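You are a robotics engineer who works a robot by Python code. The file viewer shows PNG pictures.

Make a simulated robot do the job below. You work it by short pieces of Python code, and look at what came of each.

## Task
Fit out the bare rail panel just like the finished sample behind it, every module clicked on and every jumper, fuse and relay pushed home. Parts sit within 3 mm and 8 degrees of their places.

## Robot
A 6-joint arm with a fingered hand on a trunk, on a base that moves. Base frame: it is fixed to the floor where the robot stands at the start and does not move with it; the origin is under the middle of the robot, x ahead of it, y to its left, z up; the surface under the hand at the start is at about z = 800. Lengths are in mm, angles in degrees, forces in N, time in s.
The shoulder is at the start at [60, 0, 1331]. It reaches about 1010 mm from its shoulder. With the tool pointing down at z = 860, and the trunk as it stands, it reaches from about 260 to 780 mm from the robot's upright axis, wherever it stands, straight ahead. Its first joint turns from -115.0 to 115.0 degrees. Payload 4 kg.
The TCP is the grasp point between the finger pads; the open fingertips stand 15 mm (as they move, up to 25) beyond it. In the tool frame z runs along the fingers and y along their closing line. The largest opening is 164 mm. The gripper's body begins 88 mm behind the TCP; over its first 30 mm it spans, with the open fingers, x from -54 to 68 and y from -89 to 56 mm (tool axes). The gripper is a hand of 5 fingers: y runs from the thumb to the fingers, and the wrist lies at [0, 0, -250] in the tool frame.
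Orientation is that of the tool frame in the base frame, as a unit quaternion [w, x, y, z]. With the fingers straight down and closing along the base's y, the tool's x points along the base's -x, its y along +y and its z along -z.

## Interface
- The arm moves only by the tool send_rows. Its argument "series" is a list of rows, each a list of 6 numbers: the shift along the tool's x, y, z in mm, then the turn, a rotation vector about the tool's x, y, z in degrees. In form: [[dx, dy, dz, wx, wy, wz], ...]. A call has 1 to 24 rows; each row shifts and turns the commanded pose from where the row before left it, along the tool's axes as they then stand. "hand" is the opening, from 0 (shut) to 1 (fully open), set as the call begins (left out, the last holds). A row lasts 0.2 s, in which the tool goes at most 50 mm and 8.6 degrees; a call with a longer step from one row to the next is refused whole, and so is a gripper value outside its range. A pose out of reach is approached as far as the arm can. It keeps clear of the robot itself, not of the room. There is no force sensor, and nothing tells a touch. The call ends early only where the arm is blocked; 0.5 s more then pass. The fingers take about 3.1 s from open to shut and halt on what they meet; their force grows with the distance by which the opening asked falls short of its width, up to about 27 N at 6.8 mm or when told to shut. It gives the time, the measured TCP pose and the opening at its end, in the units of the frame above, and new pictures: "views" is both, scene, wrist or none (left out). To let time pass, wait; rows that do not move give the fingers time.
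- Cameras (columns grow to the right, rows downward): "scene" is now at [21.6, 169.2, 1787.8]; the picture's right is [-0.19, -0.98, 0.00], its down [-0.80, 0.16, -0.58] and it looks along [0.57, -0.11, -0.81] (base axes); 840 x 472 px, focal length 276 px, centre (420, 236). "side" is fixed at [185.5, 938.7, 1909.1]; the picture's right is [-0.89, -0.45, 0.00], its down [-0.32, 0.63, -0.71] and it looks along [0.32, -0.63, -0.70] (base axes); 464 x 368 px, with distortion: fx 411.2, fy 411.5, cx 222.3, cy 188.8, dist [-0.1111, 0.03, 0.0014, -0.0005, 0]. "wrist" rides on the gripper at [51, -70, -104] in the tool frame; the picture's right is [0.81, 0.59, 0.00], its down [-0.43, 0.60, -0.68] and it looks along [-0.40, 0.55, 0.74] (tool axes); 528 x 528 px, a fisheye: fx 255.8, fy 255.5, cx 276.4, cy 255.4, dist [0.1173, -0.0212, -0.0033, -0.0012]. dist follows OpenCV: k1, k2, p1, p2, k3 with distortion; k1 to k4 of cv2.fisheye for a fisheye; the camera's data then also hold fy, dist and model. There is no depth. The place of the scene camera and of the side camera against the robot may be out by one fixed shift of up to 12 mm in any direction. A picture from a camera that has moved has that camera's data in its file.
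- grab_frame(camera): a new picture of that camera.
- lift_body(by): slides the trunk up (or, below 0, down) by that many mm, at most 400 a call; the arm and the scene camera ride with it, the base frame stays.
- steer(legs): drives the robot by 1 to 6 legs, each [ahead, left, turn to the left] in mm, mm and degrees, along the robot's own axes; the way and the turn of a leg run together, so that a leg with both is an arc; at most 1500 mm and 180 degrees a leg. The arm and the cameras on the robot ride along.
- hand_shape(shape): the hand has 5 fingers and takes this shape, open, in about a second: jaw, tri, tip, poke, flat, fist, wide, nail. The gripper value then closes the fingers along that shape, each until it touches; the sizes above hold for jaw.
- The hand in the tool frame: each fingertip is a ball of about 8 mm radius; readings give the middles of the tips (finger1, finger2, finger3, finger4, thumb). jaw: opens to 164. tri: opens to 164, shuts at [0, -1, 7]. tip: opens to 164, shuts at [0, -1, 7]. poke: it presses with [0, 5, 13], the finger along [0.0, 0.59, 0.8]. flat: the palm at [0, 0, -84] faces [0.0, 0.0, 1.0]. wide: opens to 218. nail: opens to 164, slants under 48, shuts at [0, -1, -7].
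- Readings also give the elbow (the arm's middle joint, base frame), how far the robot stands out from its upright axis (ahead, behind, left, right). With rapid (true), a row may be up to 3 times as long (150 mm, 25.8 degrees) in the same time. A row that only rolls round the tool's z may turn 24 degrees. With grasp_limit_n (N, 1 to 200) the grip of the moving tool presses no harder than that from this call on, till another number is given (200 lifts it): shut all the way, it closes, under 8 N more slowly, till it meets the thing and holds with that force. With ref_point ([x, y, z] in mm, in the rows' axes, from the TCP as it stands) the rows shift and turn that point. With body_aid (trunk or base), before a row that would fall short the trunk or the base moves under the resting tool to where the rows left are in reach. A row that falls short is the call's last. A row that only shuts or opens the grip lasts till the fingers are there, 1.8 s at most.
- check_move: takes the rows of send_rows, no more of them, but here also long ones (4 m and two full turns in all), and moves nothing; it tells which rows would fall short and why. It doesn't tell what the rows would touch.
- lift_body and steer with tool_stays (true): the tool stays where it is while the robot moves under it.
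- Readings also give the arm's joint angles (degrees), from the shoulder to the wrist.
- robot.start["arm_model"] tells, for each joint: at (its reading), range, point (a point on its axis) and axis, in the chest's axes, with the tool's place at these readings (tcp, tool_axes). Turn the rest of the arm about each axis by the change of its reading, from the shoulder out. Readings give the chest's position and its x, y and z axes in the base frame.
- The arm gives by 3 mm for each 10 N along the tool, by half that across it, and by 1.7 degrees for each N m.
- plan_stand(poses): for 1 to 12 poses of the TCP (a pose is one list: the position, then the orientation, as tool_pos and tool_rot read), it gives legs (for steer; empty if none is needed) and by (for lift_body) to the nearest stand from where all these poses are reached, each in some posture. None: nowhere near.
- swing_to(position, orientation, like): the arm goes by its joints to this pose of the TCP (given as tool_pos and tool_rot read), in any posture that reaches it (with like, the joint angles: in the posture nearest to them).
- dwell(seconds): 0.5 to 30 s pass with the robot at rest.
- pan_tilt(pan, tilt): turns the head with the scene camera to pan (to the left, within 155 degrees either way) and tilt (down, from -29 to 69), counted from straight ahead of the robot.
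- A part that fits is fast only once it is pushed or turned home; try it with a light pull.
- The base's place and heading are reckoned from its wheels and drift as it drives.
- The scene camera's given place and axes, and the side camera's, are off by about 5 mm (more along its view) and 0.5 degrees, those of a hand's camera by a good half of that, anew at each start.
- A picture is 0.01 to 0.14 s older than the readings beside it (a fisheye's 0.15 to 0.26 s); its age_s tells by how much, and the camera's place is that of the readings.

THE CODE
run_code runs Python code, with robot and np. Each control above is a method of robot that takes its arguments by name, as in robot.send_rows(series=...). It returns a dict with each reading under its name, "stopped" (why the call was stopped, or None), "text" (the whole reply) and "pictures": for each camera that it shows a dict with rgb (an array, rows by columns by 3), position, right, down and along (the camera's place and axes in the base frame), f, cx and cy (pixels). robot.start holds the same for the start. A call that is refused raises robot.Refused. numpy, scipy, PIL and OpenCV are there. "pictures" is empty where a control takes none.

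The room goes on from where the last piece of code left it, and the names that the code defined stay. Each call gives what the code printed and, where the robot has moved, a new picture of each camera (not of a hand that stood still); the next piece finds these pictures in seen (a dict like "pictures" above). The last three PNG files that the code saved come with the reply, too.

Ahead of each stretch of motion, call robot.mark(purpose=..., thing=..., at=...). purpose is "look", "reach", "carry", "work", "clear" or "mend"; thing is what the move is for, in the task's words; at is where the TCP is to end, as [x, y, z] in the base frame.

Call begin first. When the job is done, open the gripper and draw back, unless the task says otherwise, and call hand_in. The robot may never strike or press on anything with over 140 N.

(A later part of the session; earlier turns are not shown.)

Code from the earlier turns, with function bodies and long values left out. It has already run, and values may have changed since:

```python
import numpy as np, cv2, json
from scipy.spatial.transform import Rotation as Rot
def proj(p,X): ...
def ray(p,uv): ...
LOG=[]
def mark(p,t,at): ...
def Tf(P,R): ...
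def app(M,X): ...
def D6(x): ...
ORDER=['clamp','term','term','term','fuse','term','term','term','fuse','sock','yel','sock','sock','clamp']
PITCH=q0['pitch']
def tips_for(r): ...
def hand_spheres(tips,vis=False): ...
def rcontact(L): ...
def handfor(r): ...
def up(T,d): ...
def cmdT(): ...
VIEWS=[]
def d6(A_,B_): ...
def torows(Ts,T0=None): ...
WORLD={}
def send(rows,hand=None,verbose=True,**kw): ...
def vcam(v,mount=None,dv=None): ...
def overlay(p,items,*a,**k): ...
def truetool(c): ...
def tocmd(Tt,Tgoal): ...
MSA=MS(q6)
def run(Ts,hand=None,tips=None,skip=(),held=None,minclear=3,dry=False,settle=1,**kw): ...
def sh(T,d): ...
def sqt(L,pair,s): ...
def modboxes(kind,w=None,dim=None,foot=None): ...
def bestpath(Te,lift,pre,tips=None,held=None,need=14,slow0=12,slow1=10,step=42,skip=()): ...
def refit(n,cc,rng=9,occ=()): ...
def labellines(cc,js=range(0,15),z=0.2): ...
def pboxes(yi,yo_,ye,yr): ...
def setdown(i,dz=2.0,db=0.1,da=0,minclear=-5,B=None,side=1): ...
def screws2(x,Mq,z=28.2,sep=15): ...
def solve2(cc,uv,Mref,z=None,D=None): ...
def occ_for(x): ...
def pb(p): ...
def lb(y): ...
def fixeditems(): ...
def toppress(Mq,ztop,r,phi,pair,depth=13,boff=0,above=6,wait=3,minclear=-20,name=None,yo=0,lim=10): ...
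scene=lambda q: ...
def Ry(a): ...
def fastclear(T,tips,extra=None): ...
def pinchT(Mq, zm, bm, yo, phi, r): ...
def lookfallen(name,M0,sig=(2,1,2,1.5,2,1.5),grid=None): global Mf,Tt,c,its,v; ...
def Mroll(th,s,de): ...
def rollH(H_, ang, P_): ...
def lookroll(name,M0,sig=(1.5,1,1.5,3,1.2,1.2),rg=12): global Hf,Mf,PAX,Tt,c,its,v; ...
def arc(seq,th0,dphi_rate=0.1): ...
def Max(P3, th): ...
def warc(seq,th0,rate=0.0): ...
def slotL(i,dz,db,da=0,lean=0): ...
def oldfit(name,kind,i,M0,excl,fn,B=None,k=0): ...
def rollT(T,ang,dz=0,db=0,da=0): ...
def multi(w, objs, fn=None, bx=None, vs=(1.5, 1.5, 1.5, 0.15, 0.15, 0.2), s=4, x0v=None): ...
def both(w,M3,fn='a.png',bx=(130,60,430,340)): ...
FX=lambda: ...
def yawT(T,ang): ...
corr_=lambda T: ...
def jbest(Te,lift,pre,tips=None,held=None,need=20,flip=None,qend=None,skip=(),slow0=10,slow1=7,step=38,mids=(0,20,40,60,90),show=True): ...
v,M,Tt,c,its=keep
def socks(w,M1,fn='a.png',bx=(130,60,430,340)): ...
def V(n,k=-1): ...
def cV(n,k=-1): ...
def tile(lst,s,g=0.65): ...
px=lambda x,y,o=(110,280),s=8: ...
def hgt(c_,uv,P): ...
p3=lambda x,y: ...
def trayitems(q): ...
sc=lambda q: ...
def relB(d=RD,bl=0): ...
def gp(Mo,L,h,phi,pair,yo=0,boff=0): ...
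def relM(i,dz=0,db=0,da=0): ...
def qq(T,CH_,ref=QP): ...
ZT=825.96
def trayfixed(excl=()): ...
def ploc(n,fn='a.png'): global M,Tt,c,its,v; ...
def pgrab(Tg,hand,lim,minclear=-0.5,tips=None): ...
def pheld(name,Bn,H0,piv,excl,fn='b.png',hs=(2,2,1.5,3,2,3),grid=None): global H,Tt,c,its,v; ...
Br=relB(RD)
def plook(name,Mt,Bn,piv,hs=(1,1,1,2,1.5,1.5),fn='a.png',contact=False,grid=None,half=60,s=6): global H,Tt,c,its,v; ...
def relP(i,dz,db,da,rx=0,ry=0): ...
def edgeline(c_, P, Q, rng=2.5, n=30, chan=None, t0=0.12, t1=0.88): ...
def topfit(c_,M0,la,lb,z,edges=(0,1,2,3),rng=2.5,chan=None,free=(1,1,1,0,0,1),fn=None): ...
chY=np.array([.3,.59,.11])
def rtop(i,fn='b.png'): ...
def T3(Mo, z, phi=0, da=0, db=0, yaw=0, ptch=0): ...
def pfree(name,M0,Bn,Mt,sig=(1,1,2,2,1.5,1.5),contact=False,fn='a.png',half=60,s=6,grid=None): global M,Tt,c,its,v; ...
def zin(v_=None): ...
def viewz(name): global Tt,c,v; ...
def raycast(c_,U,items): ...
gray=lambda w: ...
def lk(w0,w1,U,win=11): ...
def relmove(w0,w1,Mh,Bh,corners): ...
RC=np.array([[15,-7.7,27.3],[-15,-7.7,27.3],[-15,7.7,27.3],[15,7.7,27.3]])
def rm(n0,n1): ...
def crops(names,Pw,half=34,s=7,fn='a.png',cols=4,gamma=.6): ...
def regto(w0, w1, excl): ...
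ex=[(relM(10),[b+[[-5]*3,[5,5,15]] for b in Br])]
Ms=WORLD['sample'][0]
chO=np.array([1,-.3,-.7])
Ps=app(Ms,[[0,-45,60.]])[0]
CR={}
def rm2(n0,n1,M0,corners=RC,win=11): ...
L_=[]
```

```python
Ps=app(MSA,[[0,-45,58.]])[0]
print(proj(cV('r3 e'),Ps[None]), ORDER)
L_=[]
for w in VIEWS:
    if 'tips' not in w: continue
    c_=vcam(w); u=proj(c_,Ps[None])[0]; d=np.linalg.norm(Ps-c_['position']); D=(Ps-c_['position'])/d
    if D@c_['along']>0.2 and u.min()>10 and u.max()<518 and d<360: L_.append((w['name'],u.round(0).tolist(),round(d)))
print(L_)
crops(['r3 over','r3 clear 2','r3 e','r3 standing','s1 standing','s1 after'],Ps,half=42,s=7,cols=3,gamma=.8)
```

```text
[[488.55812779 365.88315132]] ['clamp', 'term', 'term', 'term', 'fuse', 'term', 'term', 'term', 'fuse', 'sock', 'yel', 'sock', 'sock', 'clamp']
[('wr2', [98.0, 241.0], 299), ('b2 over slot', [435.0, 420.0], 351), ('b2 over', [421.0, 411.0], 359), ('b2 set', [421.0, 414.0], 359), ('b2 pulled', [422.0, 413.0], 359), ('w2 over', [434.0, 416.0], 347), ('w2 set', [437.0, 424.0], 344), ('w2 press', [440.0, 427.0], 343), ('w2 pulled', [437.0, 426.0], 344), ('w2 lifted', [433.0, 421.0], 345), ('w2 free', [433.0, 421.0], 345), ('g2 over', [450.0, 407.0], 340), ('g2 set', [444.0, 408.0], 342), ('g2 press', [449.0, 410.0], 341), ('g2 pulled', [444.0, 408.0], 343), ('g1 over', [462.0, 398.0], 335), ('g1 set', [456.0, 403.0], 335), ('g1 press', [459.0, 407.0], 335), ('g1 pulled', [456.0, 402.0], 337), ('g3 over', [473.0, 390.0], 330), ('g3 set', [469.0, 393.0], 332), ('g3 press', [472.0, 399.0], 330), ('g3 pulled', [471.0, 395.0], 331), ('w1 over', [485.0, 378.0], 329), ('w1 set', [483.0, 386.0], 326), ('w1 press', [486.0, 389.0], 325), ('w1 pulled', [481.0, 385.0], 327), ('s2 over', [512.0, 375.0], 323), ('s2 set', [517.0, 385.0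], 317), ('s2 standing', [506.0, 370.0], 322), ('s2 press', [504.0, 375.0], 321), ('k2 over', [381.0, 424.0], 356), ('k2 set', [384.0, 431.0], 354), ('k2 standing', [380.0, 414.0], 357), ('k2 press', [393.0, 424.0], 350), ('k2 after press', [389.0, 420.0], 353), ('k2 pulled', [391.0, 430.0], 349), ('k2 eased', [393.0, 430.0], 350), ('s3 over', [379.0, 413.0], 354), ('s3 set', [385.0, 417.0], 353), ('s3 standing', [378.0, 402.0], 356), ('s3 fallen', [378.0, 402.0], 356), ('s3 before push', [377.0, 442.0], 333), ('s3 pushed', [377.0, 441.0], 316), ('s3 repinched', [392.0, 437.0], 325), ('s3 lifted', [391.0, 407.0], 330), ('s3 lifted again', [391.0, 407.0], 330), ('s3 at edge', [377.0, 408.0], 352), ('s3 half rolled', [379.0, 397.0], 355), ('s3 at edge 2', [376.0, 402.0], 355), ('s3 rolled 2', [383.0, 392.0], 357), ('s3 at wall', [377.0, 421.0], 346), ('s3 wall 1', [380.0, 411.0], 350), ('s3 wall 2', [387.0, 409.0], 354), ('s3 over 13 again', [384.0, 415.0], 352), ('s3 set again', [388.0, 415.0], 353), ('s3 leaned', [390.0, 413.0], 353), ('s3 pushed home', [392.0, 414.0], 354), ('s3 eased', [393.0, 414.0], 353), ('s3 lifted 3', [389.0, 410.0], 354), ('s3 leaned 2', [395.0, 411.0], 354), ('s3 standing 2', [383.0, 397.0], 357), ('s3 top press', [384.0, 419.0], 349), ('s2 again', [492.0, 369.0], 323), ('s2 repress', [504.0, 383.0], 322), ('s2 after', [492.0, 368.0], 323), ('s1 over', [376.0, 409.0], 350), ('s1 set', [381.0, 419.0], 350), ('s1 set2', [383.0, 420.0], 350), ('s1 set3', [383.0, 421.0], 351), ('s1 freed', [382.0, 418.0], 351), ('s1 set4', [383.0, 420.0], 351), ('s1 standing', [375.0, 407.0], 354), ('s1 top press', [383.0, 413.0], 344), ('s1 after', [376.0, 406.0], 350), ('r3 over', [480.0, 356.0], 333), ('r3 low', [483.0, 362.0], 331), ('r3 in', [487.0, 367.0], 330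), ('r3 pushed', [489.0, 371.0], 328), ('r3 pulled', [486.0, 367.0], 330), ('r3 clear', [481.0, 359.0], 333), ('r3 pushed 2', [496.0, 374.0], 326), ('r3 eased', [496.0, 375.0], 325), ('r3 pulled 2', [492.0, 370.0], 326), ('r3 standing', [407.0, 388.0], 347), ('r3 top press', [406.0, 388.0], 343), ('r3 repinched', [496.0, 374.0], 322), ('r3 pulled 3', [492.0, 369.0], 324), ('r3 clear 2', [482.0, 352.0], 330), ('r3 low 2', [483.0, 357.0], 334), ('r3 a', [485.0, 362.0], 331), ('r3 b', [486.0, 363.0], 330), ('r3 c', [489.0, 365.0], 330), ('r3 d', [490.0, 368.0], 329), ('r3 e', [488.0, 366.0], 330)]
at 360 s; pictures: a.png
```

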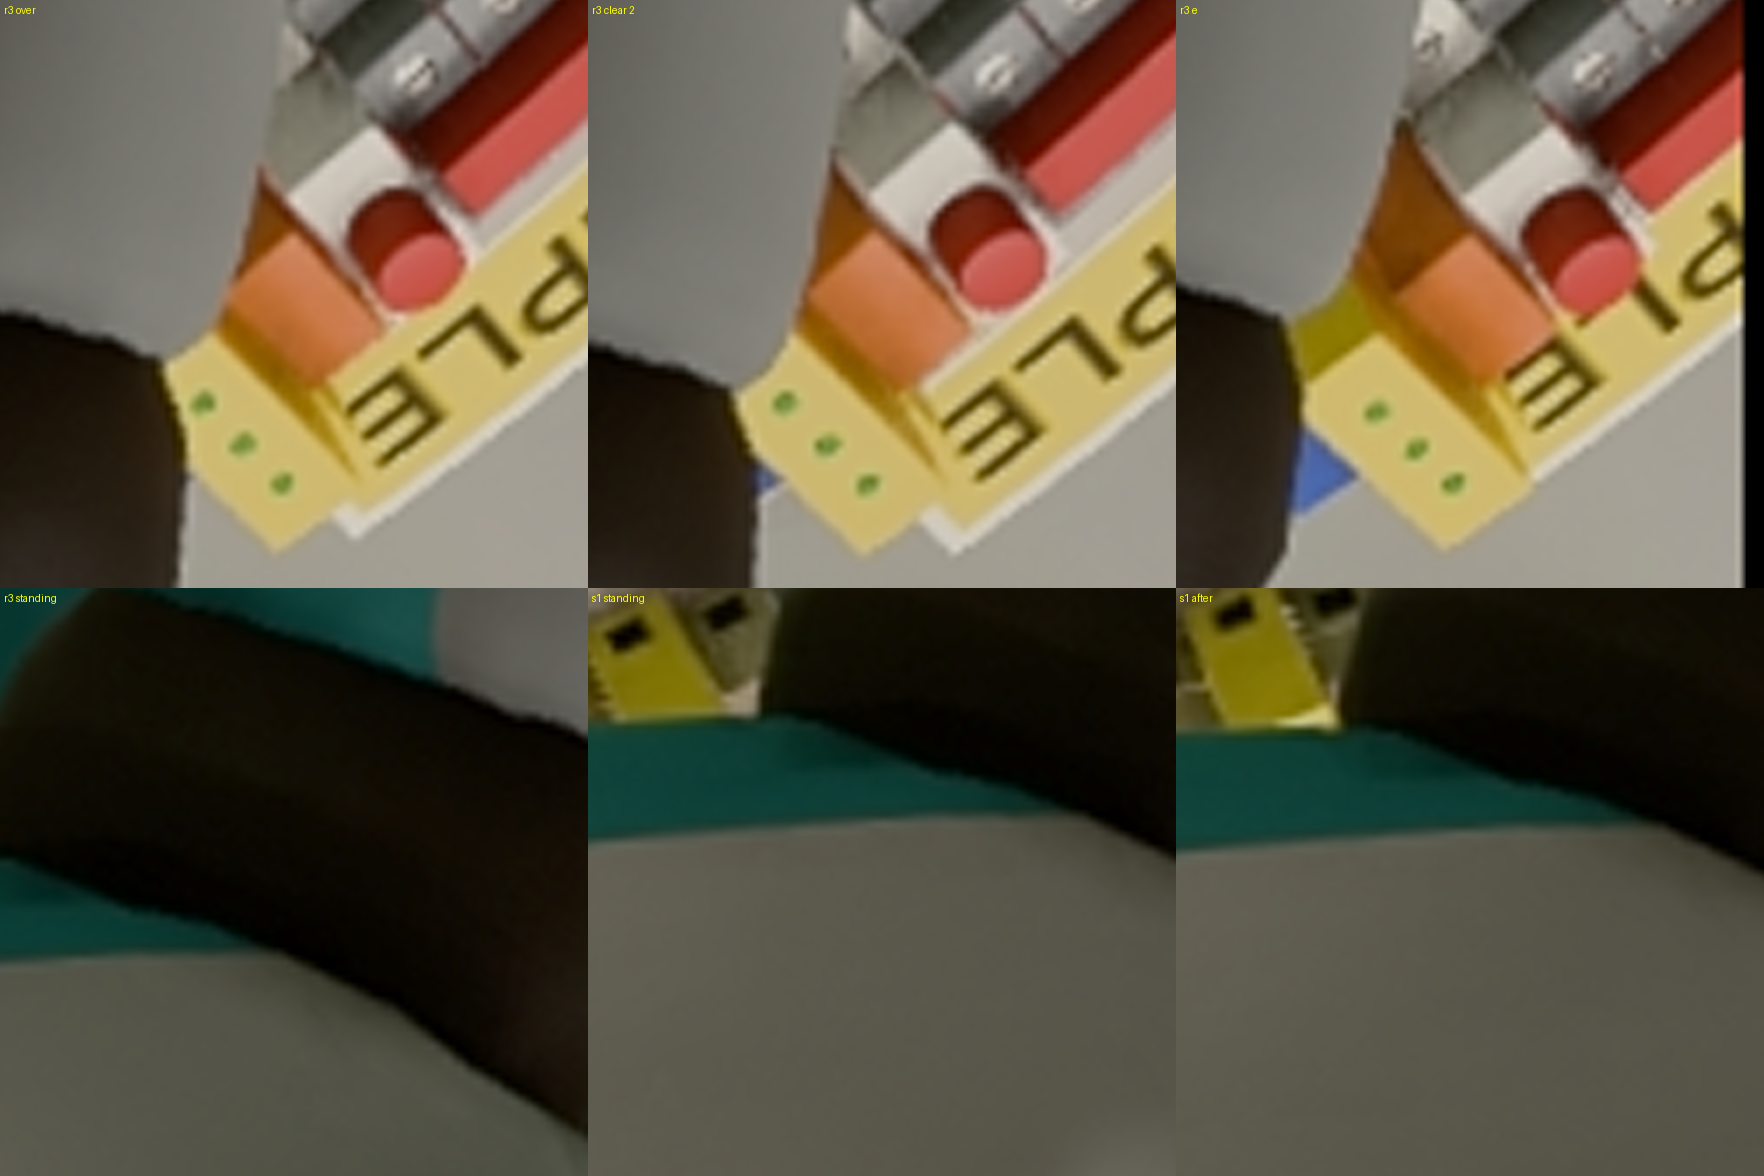

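```python
print([b.round(2).tolist() for b in modboxes('fuse')]); print([b.round(2).tolist() for b in modboxes('yel')]); print([b.round(2).tolist() for b in modboxes('term')]); print([b.round(2).tolist() for b in modboxes('sock')])
def zedge(c_,Mo,a,b0,b1,z,rng=2.5):
    # height at which an edge along b at known a is seen
    for rg in (rng,1.2):
        U=edgeline(c_,app(Mo,[[a,b0,z]])[0],app(Mo,[[a,b1,z]])[0],rg,n=16,chan=chY,t0=0,t1=1); Mi=np.linalg.inv(Mo); o=app(Mi,[c_['position']])[0]; D=np.array([ray(c_,p) for p in U])@Mi[:3,:3].T
        zz=o[2]+D[:,2]*(a-o[0])/D[:,0]; z=np.median(zz)
    return z,zz.std()
La=modboxes('fuse')[-1][1,0]
for n in ['r3 e','r3 d','r3 c','r3 b','r3 pushed','r3 pulled 2','r3 repinched','r3 clear 2','r3 over']:
    c_=cV(n); S=lambda i:MSA@Tf([0,(7.5-i)*PITCH,2.8],np.eye(3))
    out=[]
    for i,a,z in [(8,-modboxes('term')[-2][1,0],45.5),(9,-La,53),(10,-15,55.2),(10,15,55.2),(11,-24.15,71),(11,24.15,71)]:
        b0,b1=(-5,5) if i!=11 else (1,6)
        zz,sd=zedge(c_,S(i),a,b0,b1,z,3.); out.append('%d:%.2f(%.2f)'%(i,zz-z,sd))
    print(n,out)
c_=cV('r3 e'); overlay(c_,[(S(i),modboxes(ORDER[i-1])) for i in (8,9,10,11)]+[(S(10)@Tf([0,0,27.9],np.eye(3)),Br)],'a.png',10,bx=(448,325,528,405),gamma=.8,both=True)
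```

```text
[[[-35.35, -8.7, 5.0], [35.35, 8.7, 30.8]], [[-26.3, -8.45, 0.0], [-18.6, 8.45, 5.0]], [[18.6, -8.45, 0.0], [26.3, 8.45, 5.0]], [[-18.2, -8.7, 30.8], [18.2, 8.7, 53.0]]]
[[[-44.25, -8.7, 5.0], [44.25, 8.7, 45.3]], [[-26.3, -8.45, 0.0], [-18.6, 8.45, 5.0]], [[18.6, -8.45, 0.0], [26.3, 8.45, 5.0]], [[-24.15, -8.7, 45.3], [24.15, 8.7, 71.0]]]
[[[-28.95, -8.7, 5.0], [28.95, 8.7, 31.5]], [[-26.3, -8.45, 0.0], [-18.6, 8.45, 5.0]], [[18.6, -8.45, 0.0], [26.3, 8.45, 5.0]], [[-20.15, -8.7, 31.5], [20.15, 8.7, 45.5]], [[-3.1, -3.1, 45.5], [3.1, 3.1, 45.53]]]
[[[-39.5, -8.7, 5.0], [39.5, 8.7, 29.0]], [[-26.3, -8.45, 0.0], [-18.6, 8.45, 5.0]], [[18.6, -8.45, 0.0], [26.3, 8.45, 5.0]], [[-9.55, -4.5, 29.0], [-6.45, 4.5, 29.03]], [[6.45, -4.5, 29.0], [9.55, 4.5, 29.03]], [[-39.5, -8.7, 29.0], [-20.4, 8.7, 32.8]], [[20.4, -8.7, 29.0], [39.5, 8.7, 32.8]]]
r3 e ['8:2.23(0.11)', '9:2.58(0.05)', '10:4.51(0.17)', '10:5.95(0.79)', '11:1.71(0.04)', '11:3.44(0.14)']
r3 d ['8:2.58(0.04)', '9:2.98(0.08)', '10:4.87(0.22)', '10:6.02(0.50)', '11:2.46(0.04)', '11:3.76(0.13)']
r3 c ['8:2.22(0.09)', '9:2.54(0.04)', '10:4.49(0.25)', '10:6.23(0.77)', '11:1.72(0.06)', '11:3.44(0.16)']
r3 b ['8:2.72(0.05)', '9:3.08(0.09)', '10:5.09(0.25)', '10:5.90(0.34)', '11:2.26(0.04)', '11:4.12(0.16)']
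r3 pushed ['8:2.19(0.06)', '9:2.51(0.04)', '10:4.52(0.22)', '10:5.09(0.60)', '11:1.86(0.03)', '11:3.47(0.12)']
r3 pulled 2 ['8:2.21(0.05)', '9:2.53(0.05)', '10:4.38(0.26)', '10:4.25(0.90)', '11:1.69(0.03)', '11:5.28(0.97)']
r3 repinched ['8:2.38(0.06)', '9:2.73(0.06)', '10:4.92(0.25)', '10:5.83(0.06)', '11:1.94(0.04)', '11:4.32(0.33)']
r3 clear 2 ['8:2.84(0.06)', '9:3.08(0.07)', '10:5.16(0.32)', '10:5.38(0.25)', '11:-1.35(1.14)', '11:3.51(0.79)']
r3 over ['8:2.96(0.07)', '9:3.31(0.05)', '10:5.22(0.65)', '10:4.33(0.15)', '11:5.53(0.16)', '11:4.04(0.70)']
at 360 s; pictures: a.png
```

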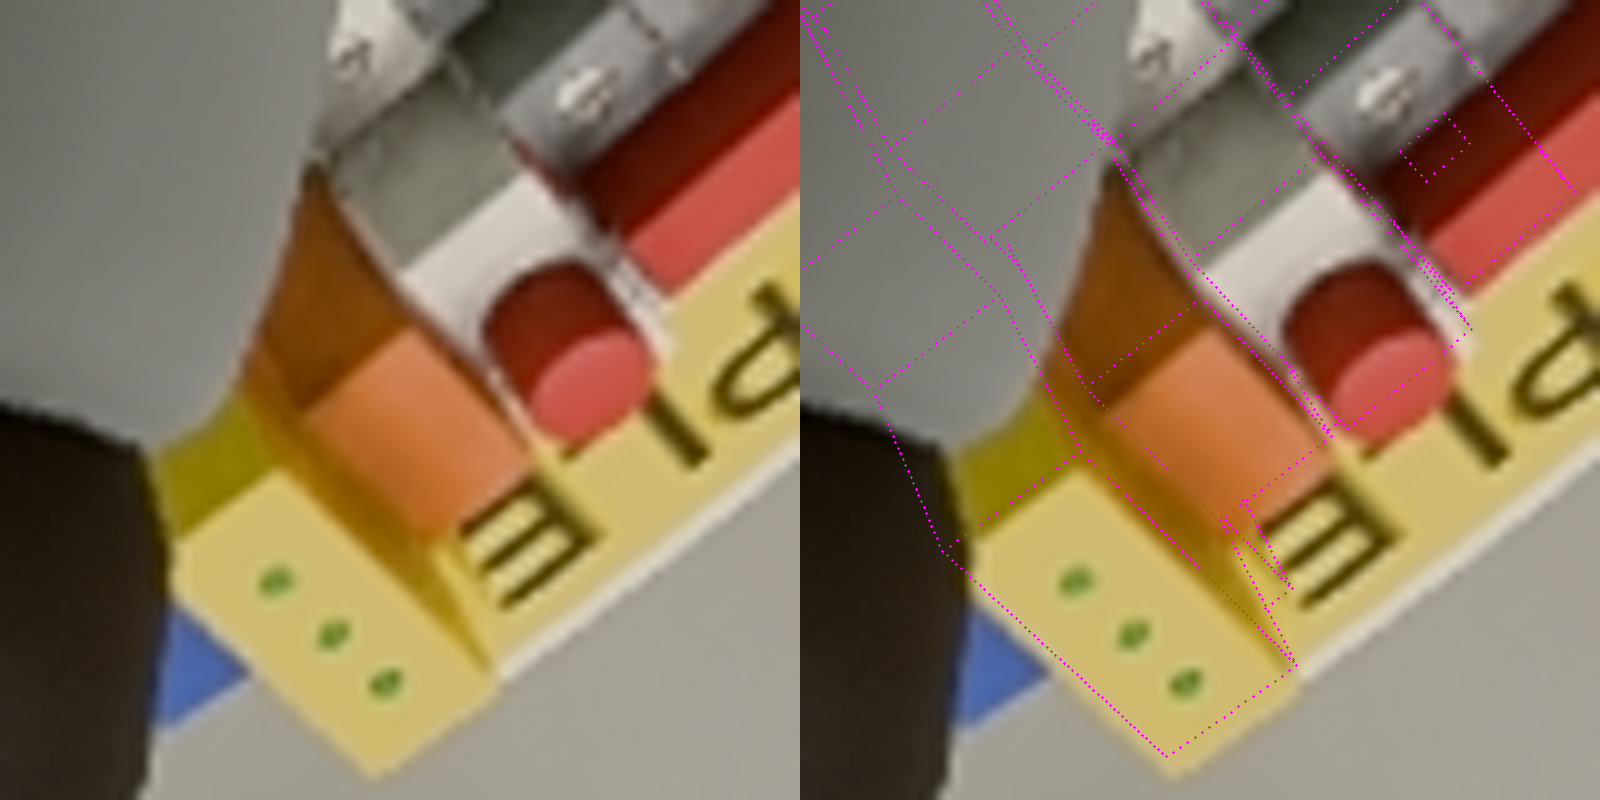

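```python
S=lambda i:MSA@Tf([0,(7.5-i)*PITCH,2.8+2.4],np.eye(3))
Ps=app(S(11),[[-38,0,30.]])[0]
L_=[]
for w in VIEWS:
    if 'tips' not in w: continue
    c_=vcam(w); u=proj(c_,Ps[None])[0]; d=np.linalg.norm(Ps-c_['position']); D=(Ps-c_['position'])/d
    if D@c_['along']>0.2 and u.min()>10 and u.max()<518 and d<400:
        pt=w['rgb'][int(u[1])-1:int(u[1])+2,int(u[0])-1:int(u[0])+2].reshape(-1,3).mean(0)
        if pt[0]>pt[2]*1.8 and pt[0]>60: L_.append((w['name'],u.round(0).tolist(),round(d)))
print(L_)
nm=[l[0] for l in L_]; crops(nm[::max(1,len(nm)//6)][:6],Ps,half=42,s=7,cols=3,gamma=.7)
```

```text
[('s2 over', [471.0, 355.0], 314), ('s2 set', [476.0, 365.0], 308), ('s3 standing', [351.0, 376.0], 344), ('s3 fallen', [351.0, 376.0], 344), ('s3 half rolled', [350.0, 373.0], 344), ('s3 at edge 2', [345.0, 380.0], 343), ('s3 rolled 2', [353.0, 370.0], 345), ('s3 standing 2', [354.0, 373.0], 345), ('s1 standing', [346.0, 382.0], 343), ('s1 after', [349.0, 378.0], 340)]
at 360 s; pictures: a.png
```

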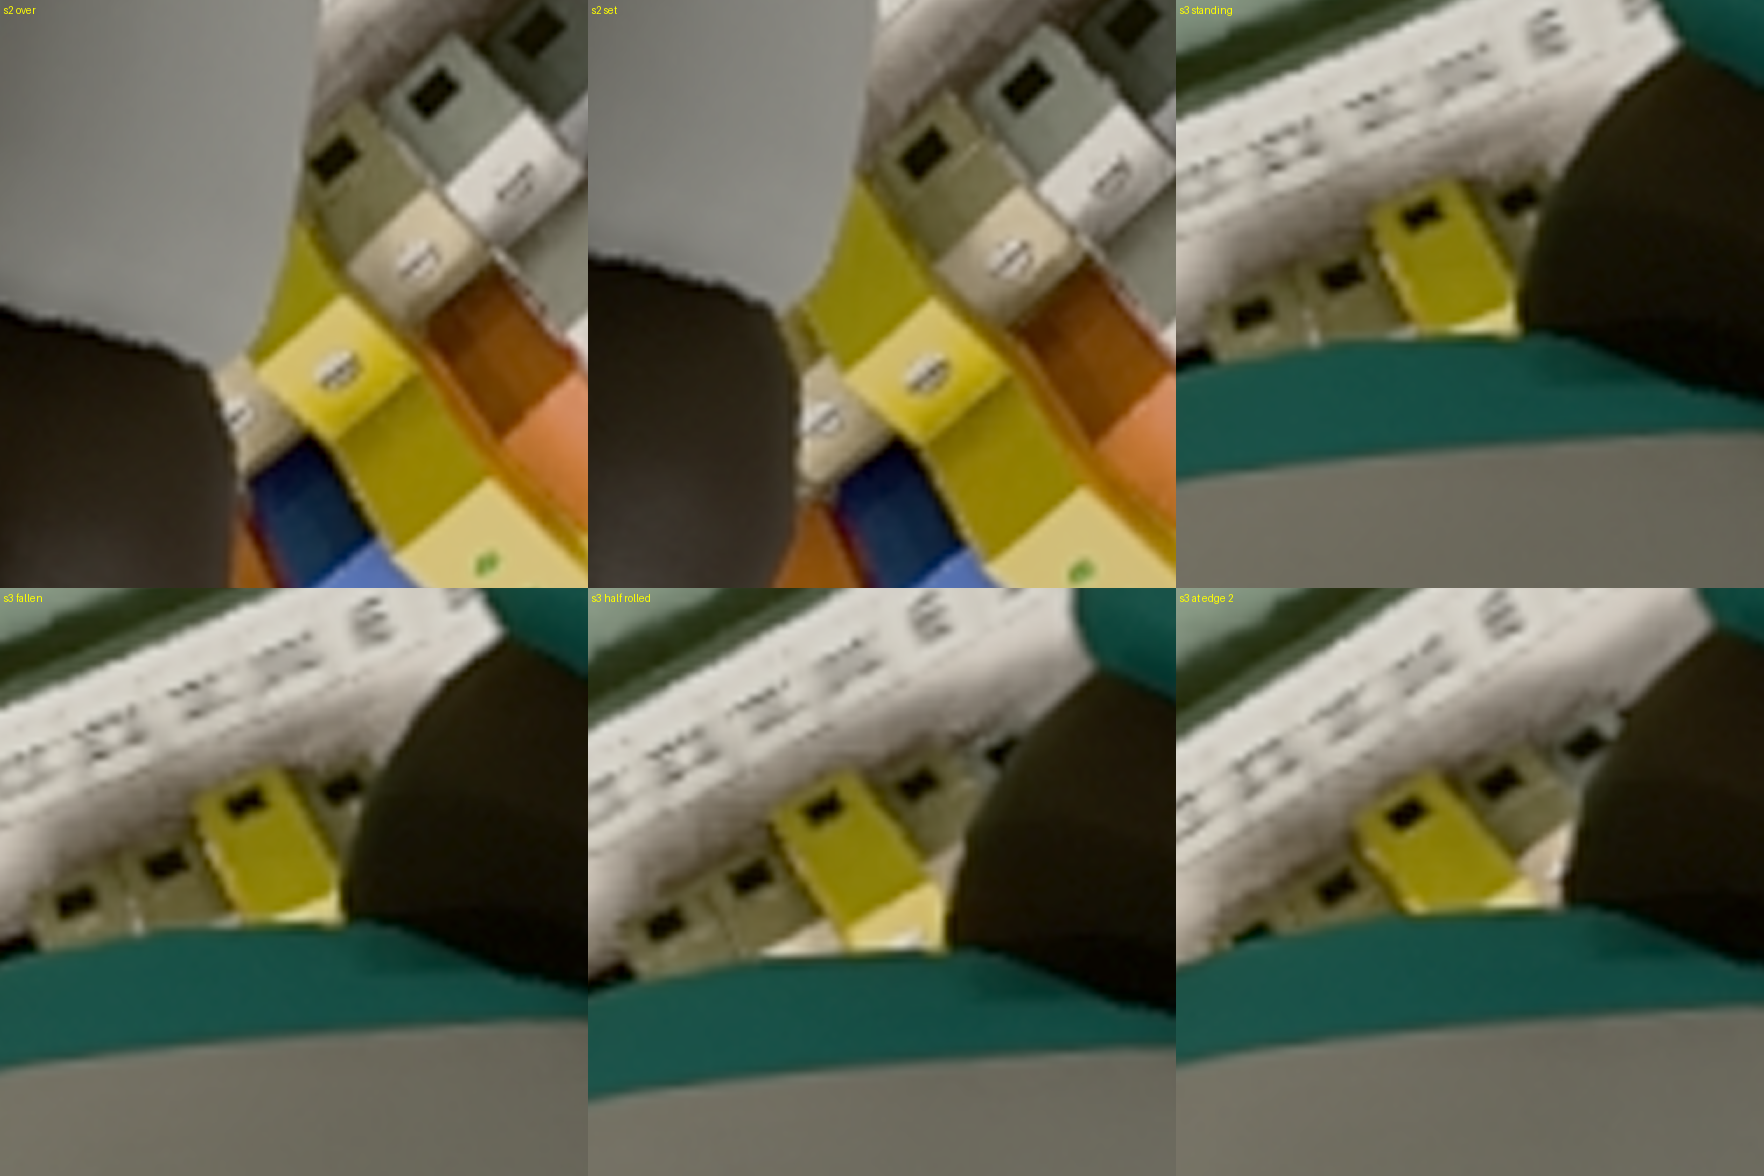

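```python
for n in ['s2 over','s2 set']:
    w=V(n); c_=vcam(w,dv=w['dv']) if 'dv' in w else vcam(w); out=[]
    for nm,i,a,z in [('wsh',9,-35.35,30.8),('wshin',9,-18.2,30.8),('sk',10,-39.5,32.8),('skin',10,-20.4,32.8),('rel',10,-15,57.2),('ysh',11,-44.25,45.3),('yshin',11,-24.15,45.3),('ytop',11,-24.15,71),('sk12in',12,-20.4,32.8),('rel12',12,-15,57.2)]:
        zz,sd=zedge(c_,S(i),a,-5,5,z,2.5); out.append('%s %.2f(%.2f)'%(nm,zz-z,sd))
    print(n,out)
overlay(c_,[(S(i),modboxes(ORDER[i-1])) for i in (8,9,10,11,12)]+[(S(i)@Tf([0,0,29.9],np.eye(3)),Br) for i in(10,12)],'a.png',10,bx=(448,325,528,405),gamma=.8,both=True)
```

```text
s2 over ['wsh 0.89(0.08)', 'wshin 1.08(0.09)', 'sk 1.21(0.11)', 'skin 0.86(0.09)', 'rel 0.38(0.24)', 'ysh -0.72(0.09)', 'yshin -0.10(0.12)', 'ytop -0.18(0.10)', 'sk12in 0.64(0.94)', 'rel12 0.51(0.12)']
s2 set ['wsh 1.23(0.10)', 'wshin 1.54(0.11)', 'sk 1.49(0.18)', 'skin -3.07(0.35)', 'rel 0.79(0.20)', 'ysh -0.49(0.11)', 'yshin 0.12(0.07)', 'ytop 0.06(0.10)', 'sk12in 3.40(0.52)', 'rel12 0.79(0.14)']
at 360 s; pictures: a.png
```

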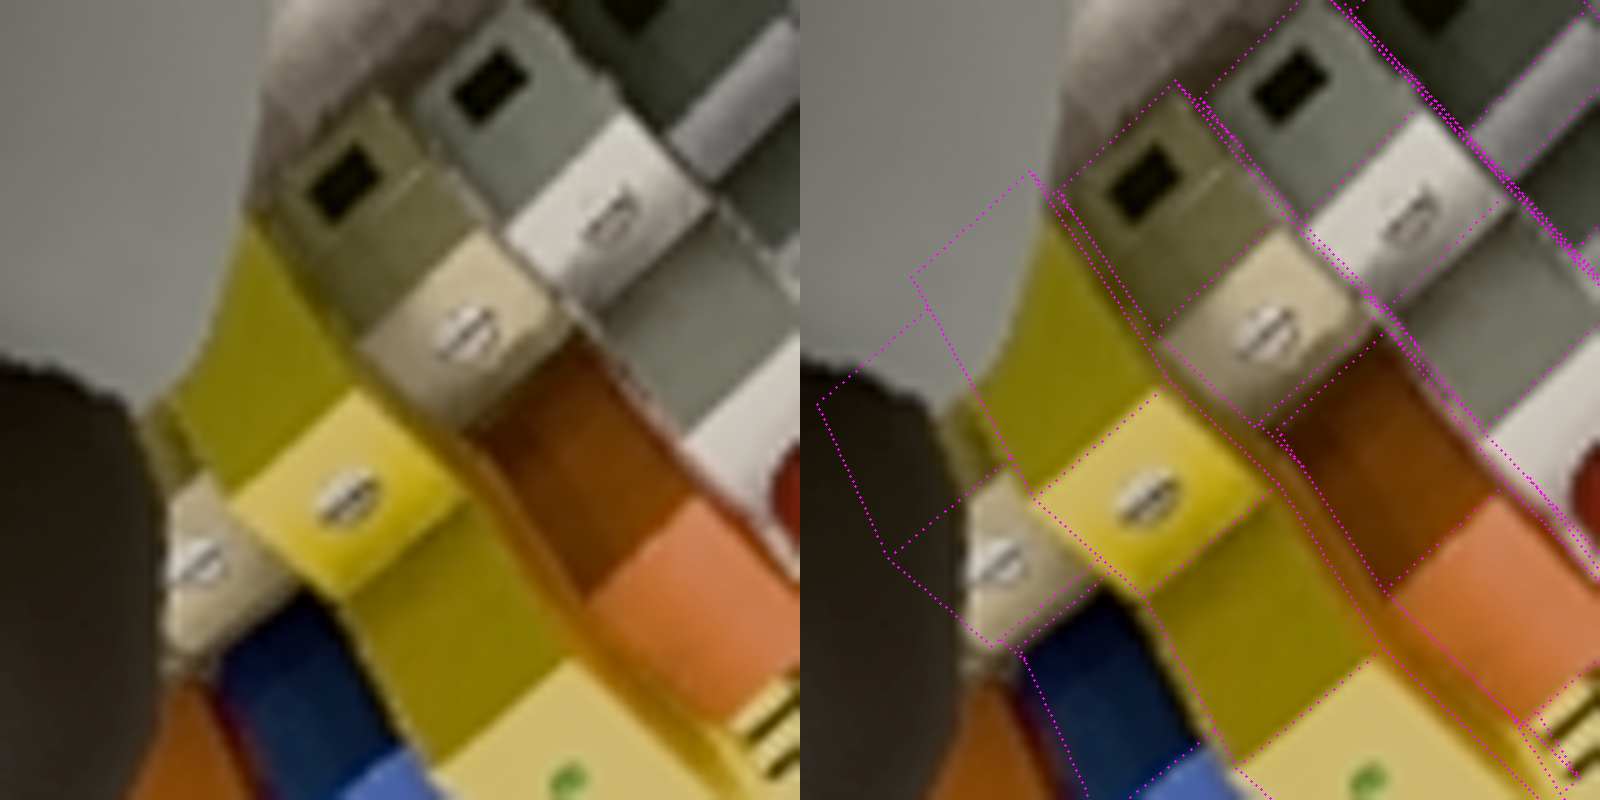

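```python
for n in ['r3 standing','r3 top press','r3 e']:
    w=V(n); print(n,d6(relM(10)@Tf([0,0,0],np.diag([1,-1,-1.])),w['Tc']).round(1), w['q'], app(np.linalg.inv(relM(10))@truetool(cV(n)),w['tips']).round(1).tolist())
for l in LOG[-26:]: print(l[4]['time'],l[0].round(1),(l[2]-l[0]).round(1),np.degrees(Rot.from_matrix(l[3]@l[1].T).as_rotvec()).round(1),l[4]['grip_width'])
```

```text
r3 standing [ -0.7   0.1 -50.1  -1.6   1.6  90. ] [55.9, 33.3, 0.0, 134.2, 4.9, 14.1, -60.5] [[37.7, -110.3, 64.0], [-10.1, -7.6, 47.3], [-8.6, 6.5, 46.0], [37.8, 111.8, 58.3], [15.1, -0.2, 46.5]]
r3 top press [ -2.   -0.3 -25.8  -1.6   2.   89.9] [55.9, 34.7, 0.0, 132.9, 7.5, 13.9, -63.5] [[29.6, -96.5, 49.0], [-4.9, -4.4, 39.2], [-4.5, 5.7, 38.6], [26.6, 98.0, 42.3], [4.7, 2.1, 39.4]]
r3 e [  0.4  -8.3 -24.5  -9.7   8.1 107.6] [61.0, 40.4, 0.0, 127.1, 19.7, 21.6, -62.1] [[4.1, -94.2, 43.3], [-19.9, 0.1, 20.3], [-8.3, 22.5, 18.3], [62.2, 90.8, 8.0], [23.5, 0.3, 19.0]]
330.9 [471.7  58.9 857.5] [ 0.  -0.7  6.1] [0.2 0.1 0.1] 28.3
331.5 [471.7  58.9 863.5] [ 0.4 -0.3  0. ] [ 0.2  0.1 -0.1] 28.3
333.0 [471.7  58.9 869.5] [ 0.4  0.4 -0.6] [ 0.2  0.2 -0.1] 27.6
334.2 [471.7  58.9 879.5] [ 0.4 -0.1 -0.1] [ 0.3  0.2 -0.1] 27.6
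335.2 [471.7  58.9 870.2] [ 0.8 -0.3 -0. ] [ 0.  -0.  -0.3] 27.6
336.9 [471.7  58.9 856.2] [-0.2 -0.4  5.7] [ 0.2 -0.  -0.3] 28.3
337.5 [471.7  58.9 860.7] [-0.2  0.7  2. ] [ 0.2 -0.  -0.3] 28.5
338.2 [471.7  58.9 860.7] [ 0.3 -0.8  1.1] [ 0.1 -0.1 -0.3] 27.4
339.3 [471.7  58.9 867.7] [ 0.7 -0.9  0.7] [ 0.  -0.  -0.3] 28.0
340.2 [471.7  58.9 861.7] [0.4 0.2 0.9] [ 0.1 -0.1 -0.3] 28.8
341.7 [471.7  58.9 861.7] [0.6 0.6 0.4] [ 0.  -0.  -0.3] 45.7
342.6 [471.7  58.9 880.7] [0.8 0.7 0.3] [ 0.  -0.  -0.3] 46.1
343.9 [473.4  65.9 888.3] [0.1 0.6 0.4] [-0.1 -0.1 -0.3] 12.8
346.6 [474.8  65.5 864. ] [ 3.2  0.2 20.2] [-0.2 -0.9  0.3] 0.0
348.4 [474.8  65.5 890. ] [-0.9 -0.2 -0.6] [0.2 0.1 0. ] 0.0
349.5 [474.6  56.7 883. ] [-0.2 -0.8  0.1] [ 0.   0.4 -0.2] 44.1
350.6 [474.6  56.7 864. ] [ 1.1  0.2 -0.7] [-0.1  0.3  0. ] 44.6
352.1 [474.6  56.7 864. ] [ 0.7  0.2 -0.6] [-0.   0.4  0. ] 27.2
353.0 [474.6  56.7 871. ] [ 0.1  0.3 -1.8] [-0.   0.4  0. ] 26.9
354.1 [474.6  55.2 892. ] [-0.6 -1.1 -1.1] [-0.1  0.3 -0.1] 26.9
355.7 [470.8  57.3 876.2] [ 0.1  0.4 -0.5] [-0.2  0.3  0.2] 27.5
356.6 [472.3  57.4 869.7] [-0.4  1.1 -0.4] [-0.   0.3  0.2] 27.5
357.3 [472.3  57.4 866.7] [ 0.   0.3 -0.6] [-0.2  0.3  0.2] 27.5
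358.0 [472.3  57.4 863.7] [-0.2 -0.7  0.4] [-0.2  0.3  0.2] 27.6
359.1 [472.3  57.4 858.5] [-0.3  0.7  1.3] [-0.1  0.2  0.2] 27.4
360.0 [472.3  57.4 862.7] [-0.5  0.  -0.1] [-0.1  0.2  0.2] 27.5
at 360 s; pictures: none, as the robot has not moved
```

```python
for n,o in [('s1 top press','s1'),('s3 top press','s3'),('s2 repress','s2'),('s2 press','s2'),('r3 top press','s2'),('k2 press','k2'),('k1 pressed','k1')]:
    w=V(n); c_=vcam(w,dv=w['dv']) if 'dv' in w else vcam(w); Mi=np.linalg.inv(WORLD[o][0])
    print(n,'dv' in w,'TCP vis',app(Mi,[truetool(c_)[:3,3]]).round(1),'read',app(Mi,[w['Tt'][:3,3]]).round(1),'cmd',app(Mi,[w['Tc'][:3,3]]).round(1),'tips',app(Mi@truetool(c_),w['tips'][[1,2,4]]).round(1).tolist(),w['tips'][[1,2,4],2])
print(WORLD['s2'][0][:3,3],WORLD['s1'][0][:3,3],WORLD['s3'][0][:3,3],WORLD['w1'][0][:3,3],WORLD['k2'][0][:3,3],WORLD['k1'][0][:3,3],modboxes('clamp'))
```

```text
s1 top press True TCP vis [[-5.9 -3.  44.9]] read [[-8.2 -4.9 43.3]] cmd [[-3.9 -8.6 37.4]] tips [[-23.2, -24.7, 45.9], [-40.3, 3.1, 40.3], [16.6, 1.7, 40.7]] [4.1 4.2 2.5]
s3 top press True TCP vis [[-0.1 -6.7 46.2]] read [[-3.4 -7.9 47.1]] cmd [[-2.7 -9.  35. ]] tips [[-18.9, -31.4, 44.9], [-25.5, -1.1, 43.7], [23.1, 0.8, 43.2]] [4.3 1.9 1.9]
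s2 repress True TCP vis [[ 2.3  8.4 45.6]] read [[ 0.6  7.8 43.3]] cmd [[-2.8 10.  32.9]] tips [[-21.3, -1.5, 45.4], [-10.9, 26.7, 38.2], [28.1, 0.1, 44.6]] [2.2 3.  3. ]
s2 press True TCP vis [[ 0.4 11.8 45.9]] read [[-0.8 12.2 46.7]] cmd [[-1.8 10.4 36.3]] tips [[-35.4, -1.7, 43.6], [-20.9, 39.9, 33.1], [36.3, -0.9, 43.1]] [5.5 5.8 5.8]
r3 top press True TCP vis [[-3.3  1.2 76.6]] read [[-5.3  0.  75. ]] cmd [[-2.   0.3 54.8]] tips [[-4.9, -4.4, 68.2], [-4.5, 5.7, 67.6], [4.7, 2.1, 68.4]] [8.6 8.9 8. ]
k2 press True TCP vis [[-1.1 -4.5 38.1]] read [[-4.  -6.6 37.7]] cmd [[-2.8 -7.3 32.6]] tips [[-10.9, -20.0, 34.6], [-13.0, -1.2, 35.9], [8.6, -0.9, 37.1]] [4.7 1.9 0.7]
k1 pressed True TCP vis [[ 0.3  7.2 37.7]] read [[ 0.7  7.4 37.8]] cmd [[-1.6  7.8 32.7]] tips [[11.1, 21.9, 26.3], [11.9, 0.1, 35.9], [-12.4, 2.5, 37.0]] [7.5 3.4 1.9]
[472.72165799  65.76969347 809.16518548] [472.24275505  29.77162891 809.26518548] [472.44832839  10.77037265 809.26518548] [472.41285563  84.12145472 810.26518548] [471.96136482  -6.7274234  810.26518548] [473.12798525 228.01967775 809.96518548] [array([[-27.  ,  -8.45,   5.  ],
       [ 27.  ,   8.45,  27.4 ]]), array([[-26.3 ,  -8.45,   0.  ],
       [-18.6 ,   8.45,   5.  ]]), array([[18.6 , -8.45,  0.  ],
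       [26.3 ,  8.45,  5.  ]])]
at 360 s; pictures: none, as the robot has not moved
```

```python
TPIN=sh(cmdT(),[0,-0.8,-1.5]); mark('clear','relay',TPIN[:3,3]+[0,0,25])
r=send(torows([TPIN]),hand=handfor(rcontact(30)+6),grasp_limit_n=10); r=send([[0]*6],hand=handfor(rcontact(30)+6)); print(r['fingertips'])
viewz('r3 free')
def tops(n,i=10,ref='r3 c',M0=None):
    c_,N_,e=regto(V(ref),V(n),ex); M0=relM(i,dz=1.5) if M0 is None else M0; s='%-13s'%n
    Mx,e2=topfit(c_,M0,30,15.45,27.3,rng=2.5,chan=chO); s+=' | %s res %.2f'%((app(np.linalg.inv(relM(i))@Mx,[0,0,27.3])-[0,0,27.3]).round(2),e2)
    for ch in (chY,None):
        My,e2=topfit(c_,Mx,30,15.45,27.3,rng=1.5,chan=ch); s+=' | %s res %.2f'%((app(np.linalg.inv(relM(i))@My,[0,0,27.3])-[0,0,27.3]).round(2),e2)
    print(s,'yaw %.1f'%d6(relM(i),My)[5],'hand z %.2f'%truetool(c_)[2,3])
tops('r3 free'); crops(['r3 d','r3 e','r3 free'],app(relM(10),[[0,-2,26.]])[0],half=45,s=6,cols=3)
```

```text
t 360.7 cmd [472.3  56.6 861.2] err [1.4 0.5 0.7] rot [-0.12  0.23  0.2 ] grip 29.7 chest z 1251.7
t 361.4 cmd [472.3  56.6 861.2] err [1.3 0.7 1. ] rot [-0.12  0.23  0.2 ] grip 43.4 chest z 1251.7
[[111.4, -36.4, -9.7], [17.3, 24.6, 6.6], [-17.3, 24.3, 5.5], [-110.9, -36.1, -9.1], [-0.2, -29.8, 7.1]]
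r3 free hand says dz -3.21 in hand 3.55 -> dz 0.34 true-cmd [-2.  -0.8  0.4] reading [1.3 0.7 1. ]
r3 free       | [0.34 0.23 1.48] res 0.15 | [0.14 0.4  1.3 ] res 0.11 | [0.13 0.38 1.29] res 0.14 yaw -0.6 hand z 861.71
at 361 s; pictures: scene, wrist, side, a.png
```

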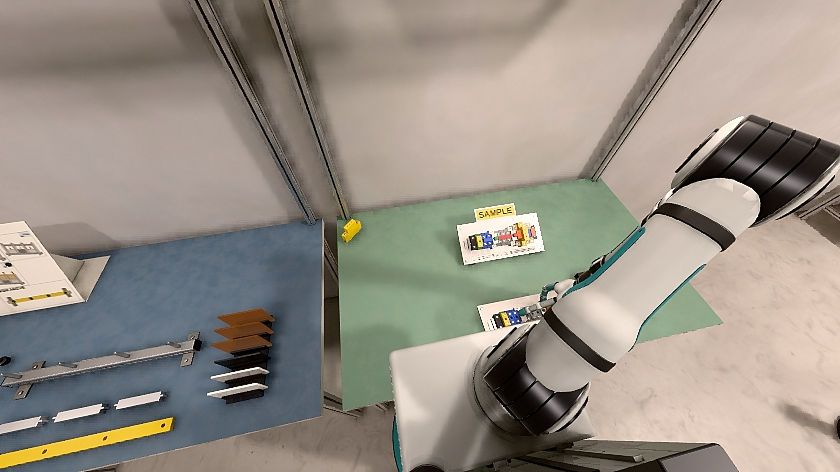

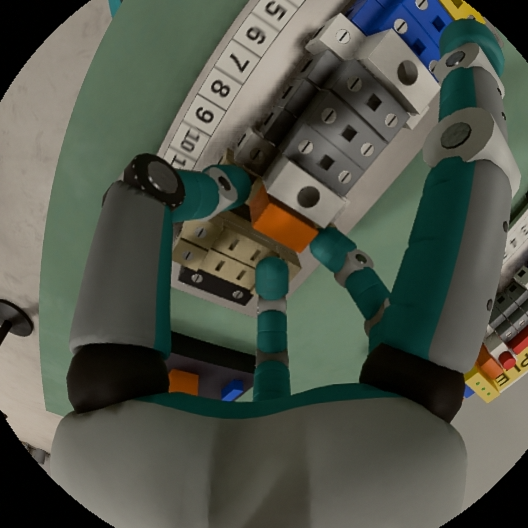

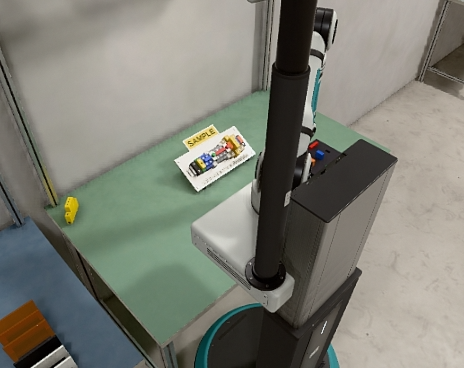

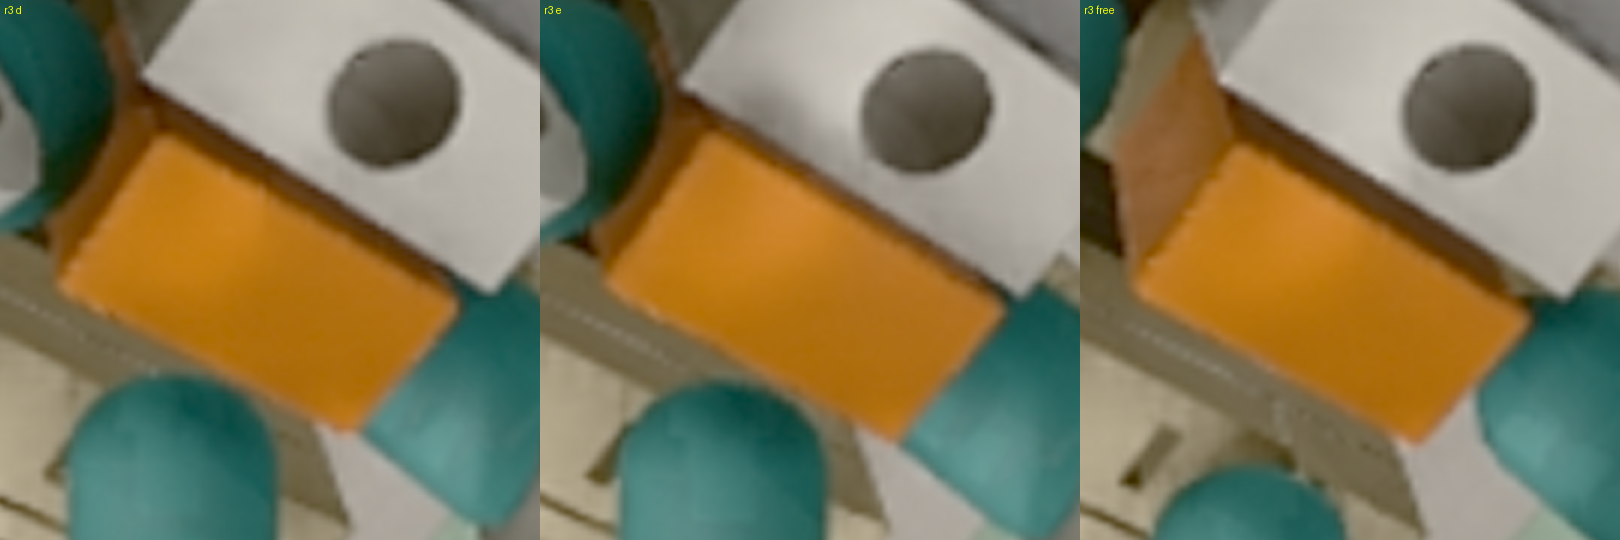

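```python
Mrel=relM(10,dz=1.2,da=.1,db=.4); WORLD['r3']=(Mrel,Br)
Tg=T3(Mrel,27.3+9.3,phi=2,yaw=0); print(d6(Tt,Tg).round(1))
for yw in(-10,10): print(yw,d6(Tt,T3(Mrel,27.3+9.3,phi=2,yaw=yw)).round(1))
```

```text
[ 13.2  -0.9 -18.7   1.2  -8.5 -17.6]
-10 [ 13.2  -0.9 -18.7   0.5  -8.6  -7.6]
10 [ 13.2  -0.9 -18.7   2.   -8.5 -27.6]
at 361 s; pictures: none, as the robot has not moved
```

```python
Tg=T3(Mrel,27.3+9.3,phi=2,yaw=-10); TPR=tocmd(Tt,Tg); T0=cmdT()
mark('work','relay',TPR[:3,3])
run([up(T0,9),up(T0,20)],minclear=-1,settle=0)
T1=cmdT(); d=d6(T1,up(TPR,5)); Ts=[T1@D6(d*f+np.r_[0,0,-3*np.sin(np.pi*f),0,0,0]) for f in(.34,.67,1)]
r=run(Ts,hand=0,tips=tips_for(8),minclear=-1,grasp_limit_n=20,settle=0); r=send([[0]*6],hand=0); print(r['fingertips'])
viewz2=lambda n:pfree(n,Mrel,Br,relM(10),sig=(.3,.3,.3,.3,.3,.5))
WORLD.pop('r3'); viewz2('r3 before'); WORLD['r3']=(Mrel,Br)
```

```text
2 rows; jmargin [51, 55, 19, 144, 57, 110] maxstep [0, 2, 1, 1, 1, 1] min|q6| 22 end [61, 37, 128, 19, 24, -61] | clear [(4.9, 'w1', 'th', '1/6'), (5.3, 'r3', 'th', '1/6'), (5.4, 's1', 'f3', '1/6')]
t 362.2 cmd [472.3  56.6 881.2] err [0.3 0.5 0.1] rot [-0.12  0.23  0.2 ] grip 45.2 chest z 1251.7
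3 rows; jmargin [53, 52, 13, 149, 60, 113] maxstep [2, 2, 2, 6, 3, 5] min|q6| 14 end [56, 34, 134, 5, 14, -51] | clear [(1.7, 'r3', 'th', '1/9'), (10.4, 'w1', 'f2', '9/9'), (11.0, 'platform', 'cam', '9/9')]
t 363.3 cmd [474.6  65.8 887.1] err [ 0.4  1.1 -0.6] rot [0.34 0.27 0.08] grip 21.5 chest z 1251.7
t 364.0 cmd [474.6  65.8 887.1] err [ 0.3  1.  -0.7] rot [ 0.34  0.27 -0.02] grip 0.0 chest z 1251.7
[[111.0, -35.6, -10.8], [6.5, 8.5, 8.7], [-7.2, 9.2, 6.8], [-112.0, -36.2, -10.5], [0.4, -5.6, 7.5]]
fit n=1910 median 0.28 px, inliers 0.82
VS PLACE [ 0.02  0.07  1.11  0.11 -0.21 -0.04] top [-0.08  0.02  1.11] true-cmd [-1.97  0.53  0.85]
tips [[15.3, -115.6, 65.4], [-9.5, -5.8, 41.3], [-7.7, 7.9, 42.6], [55.7, 103.5, 55.9], [5.5, -2.3, 42.3]]
at 364 s; pictures: scene, wrist, side, a.png
```

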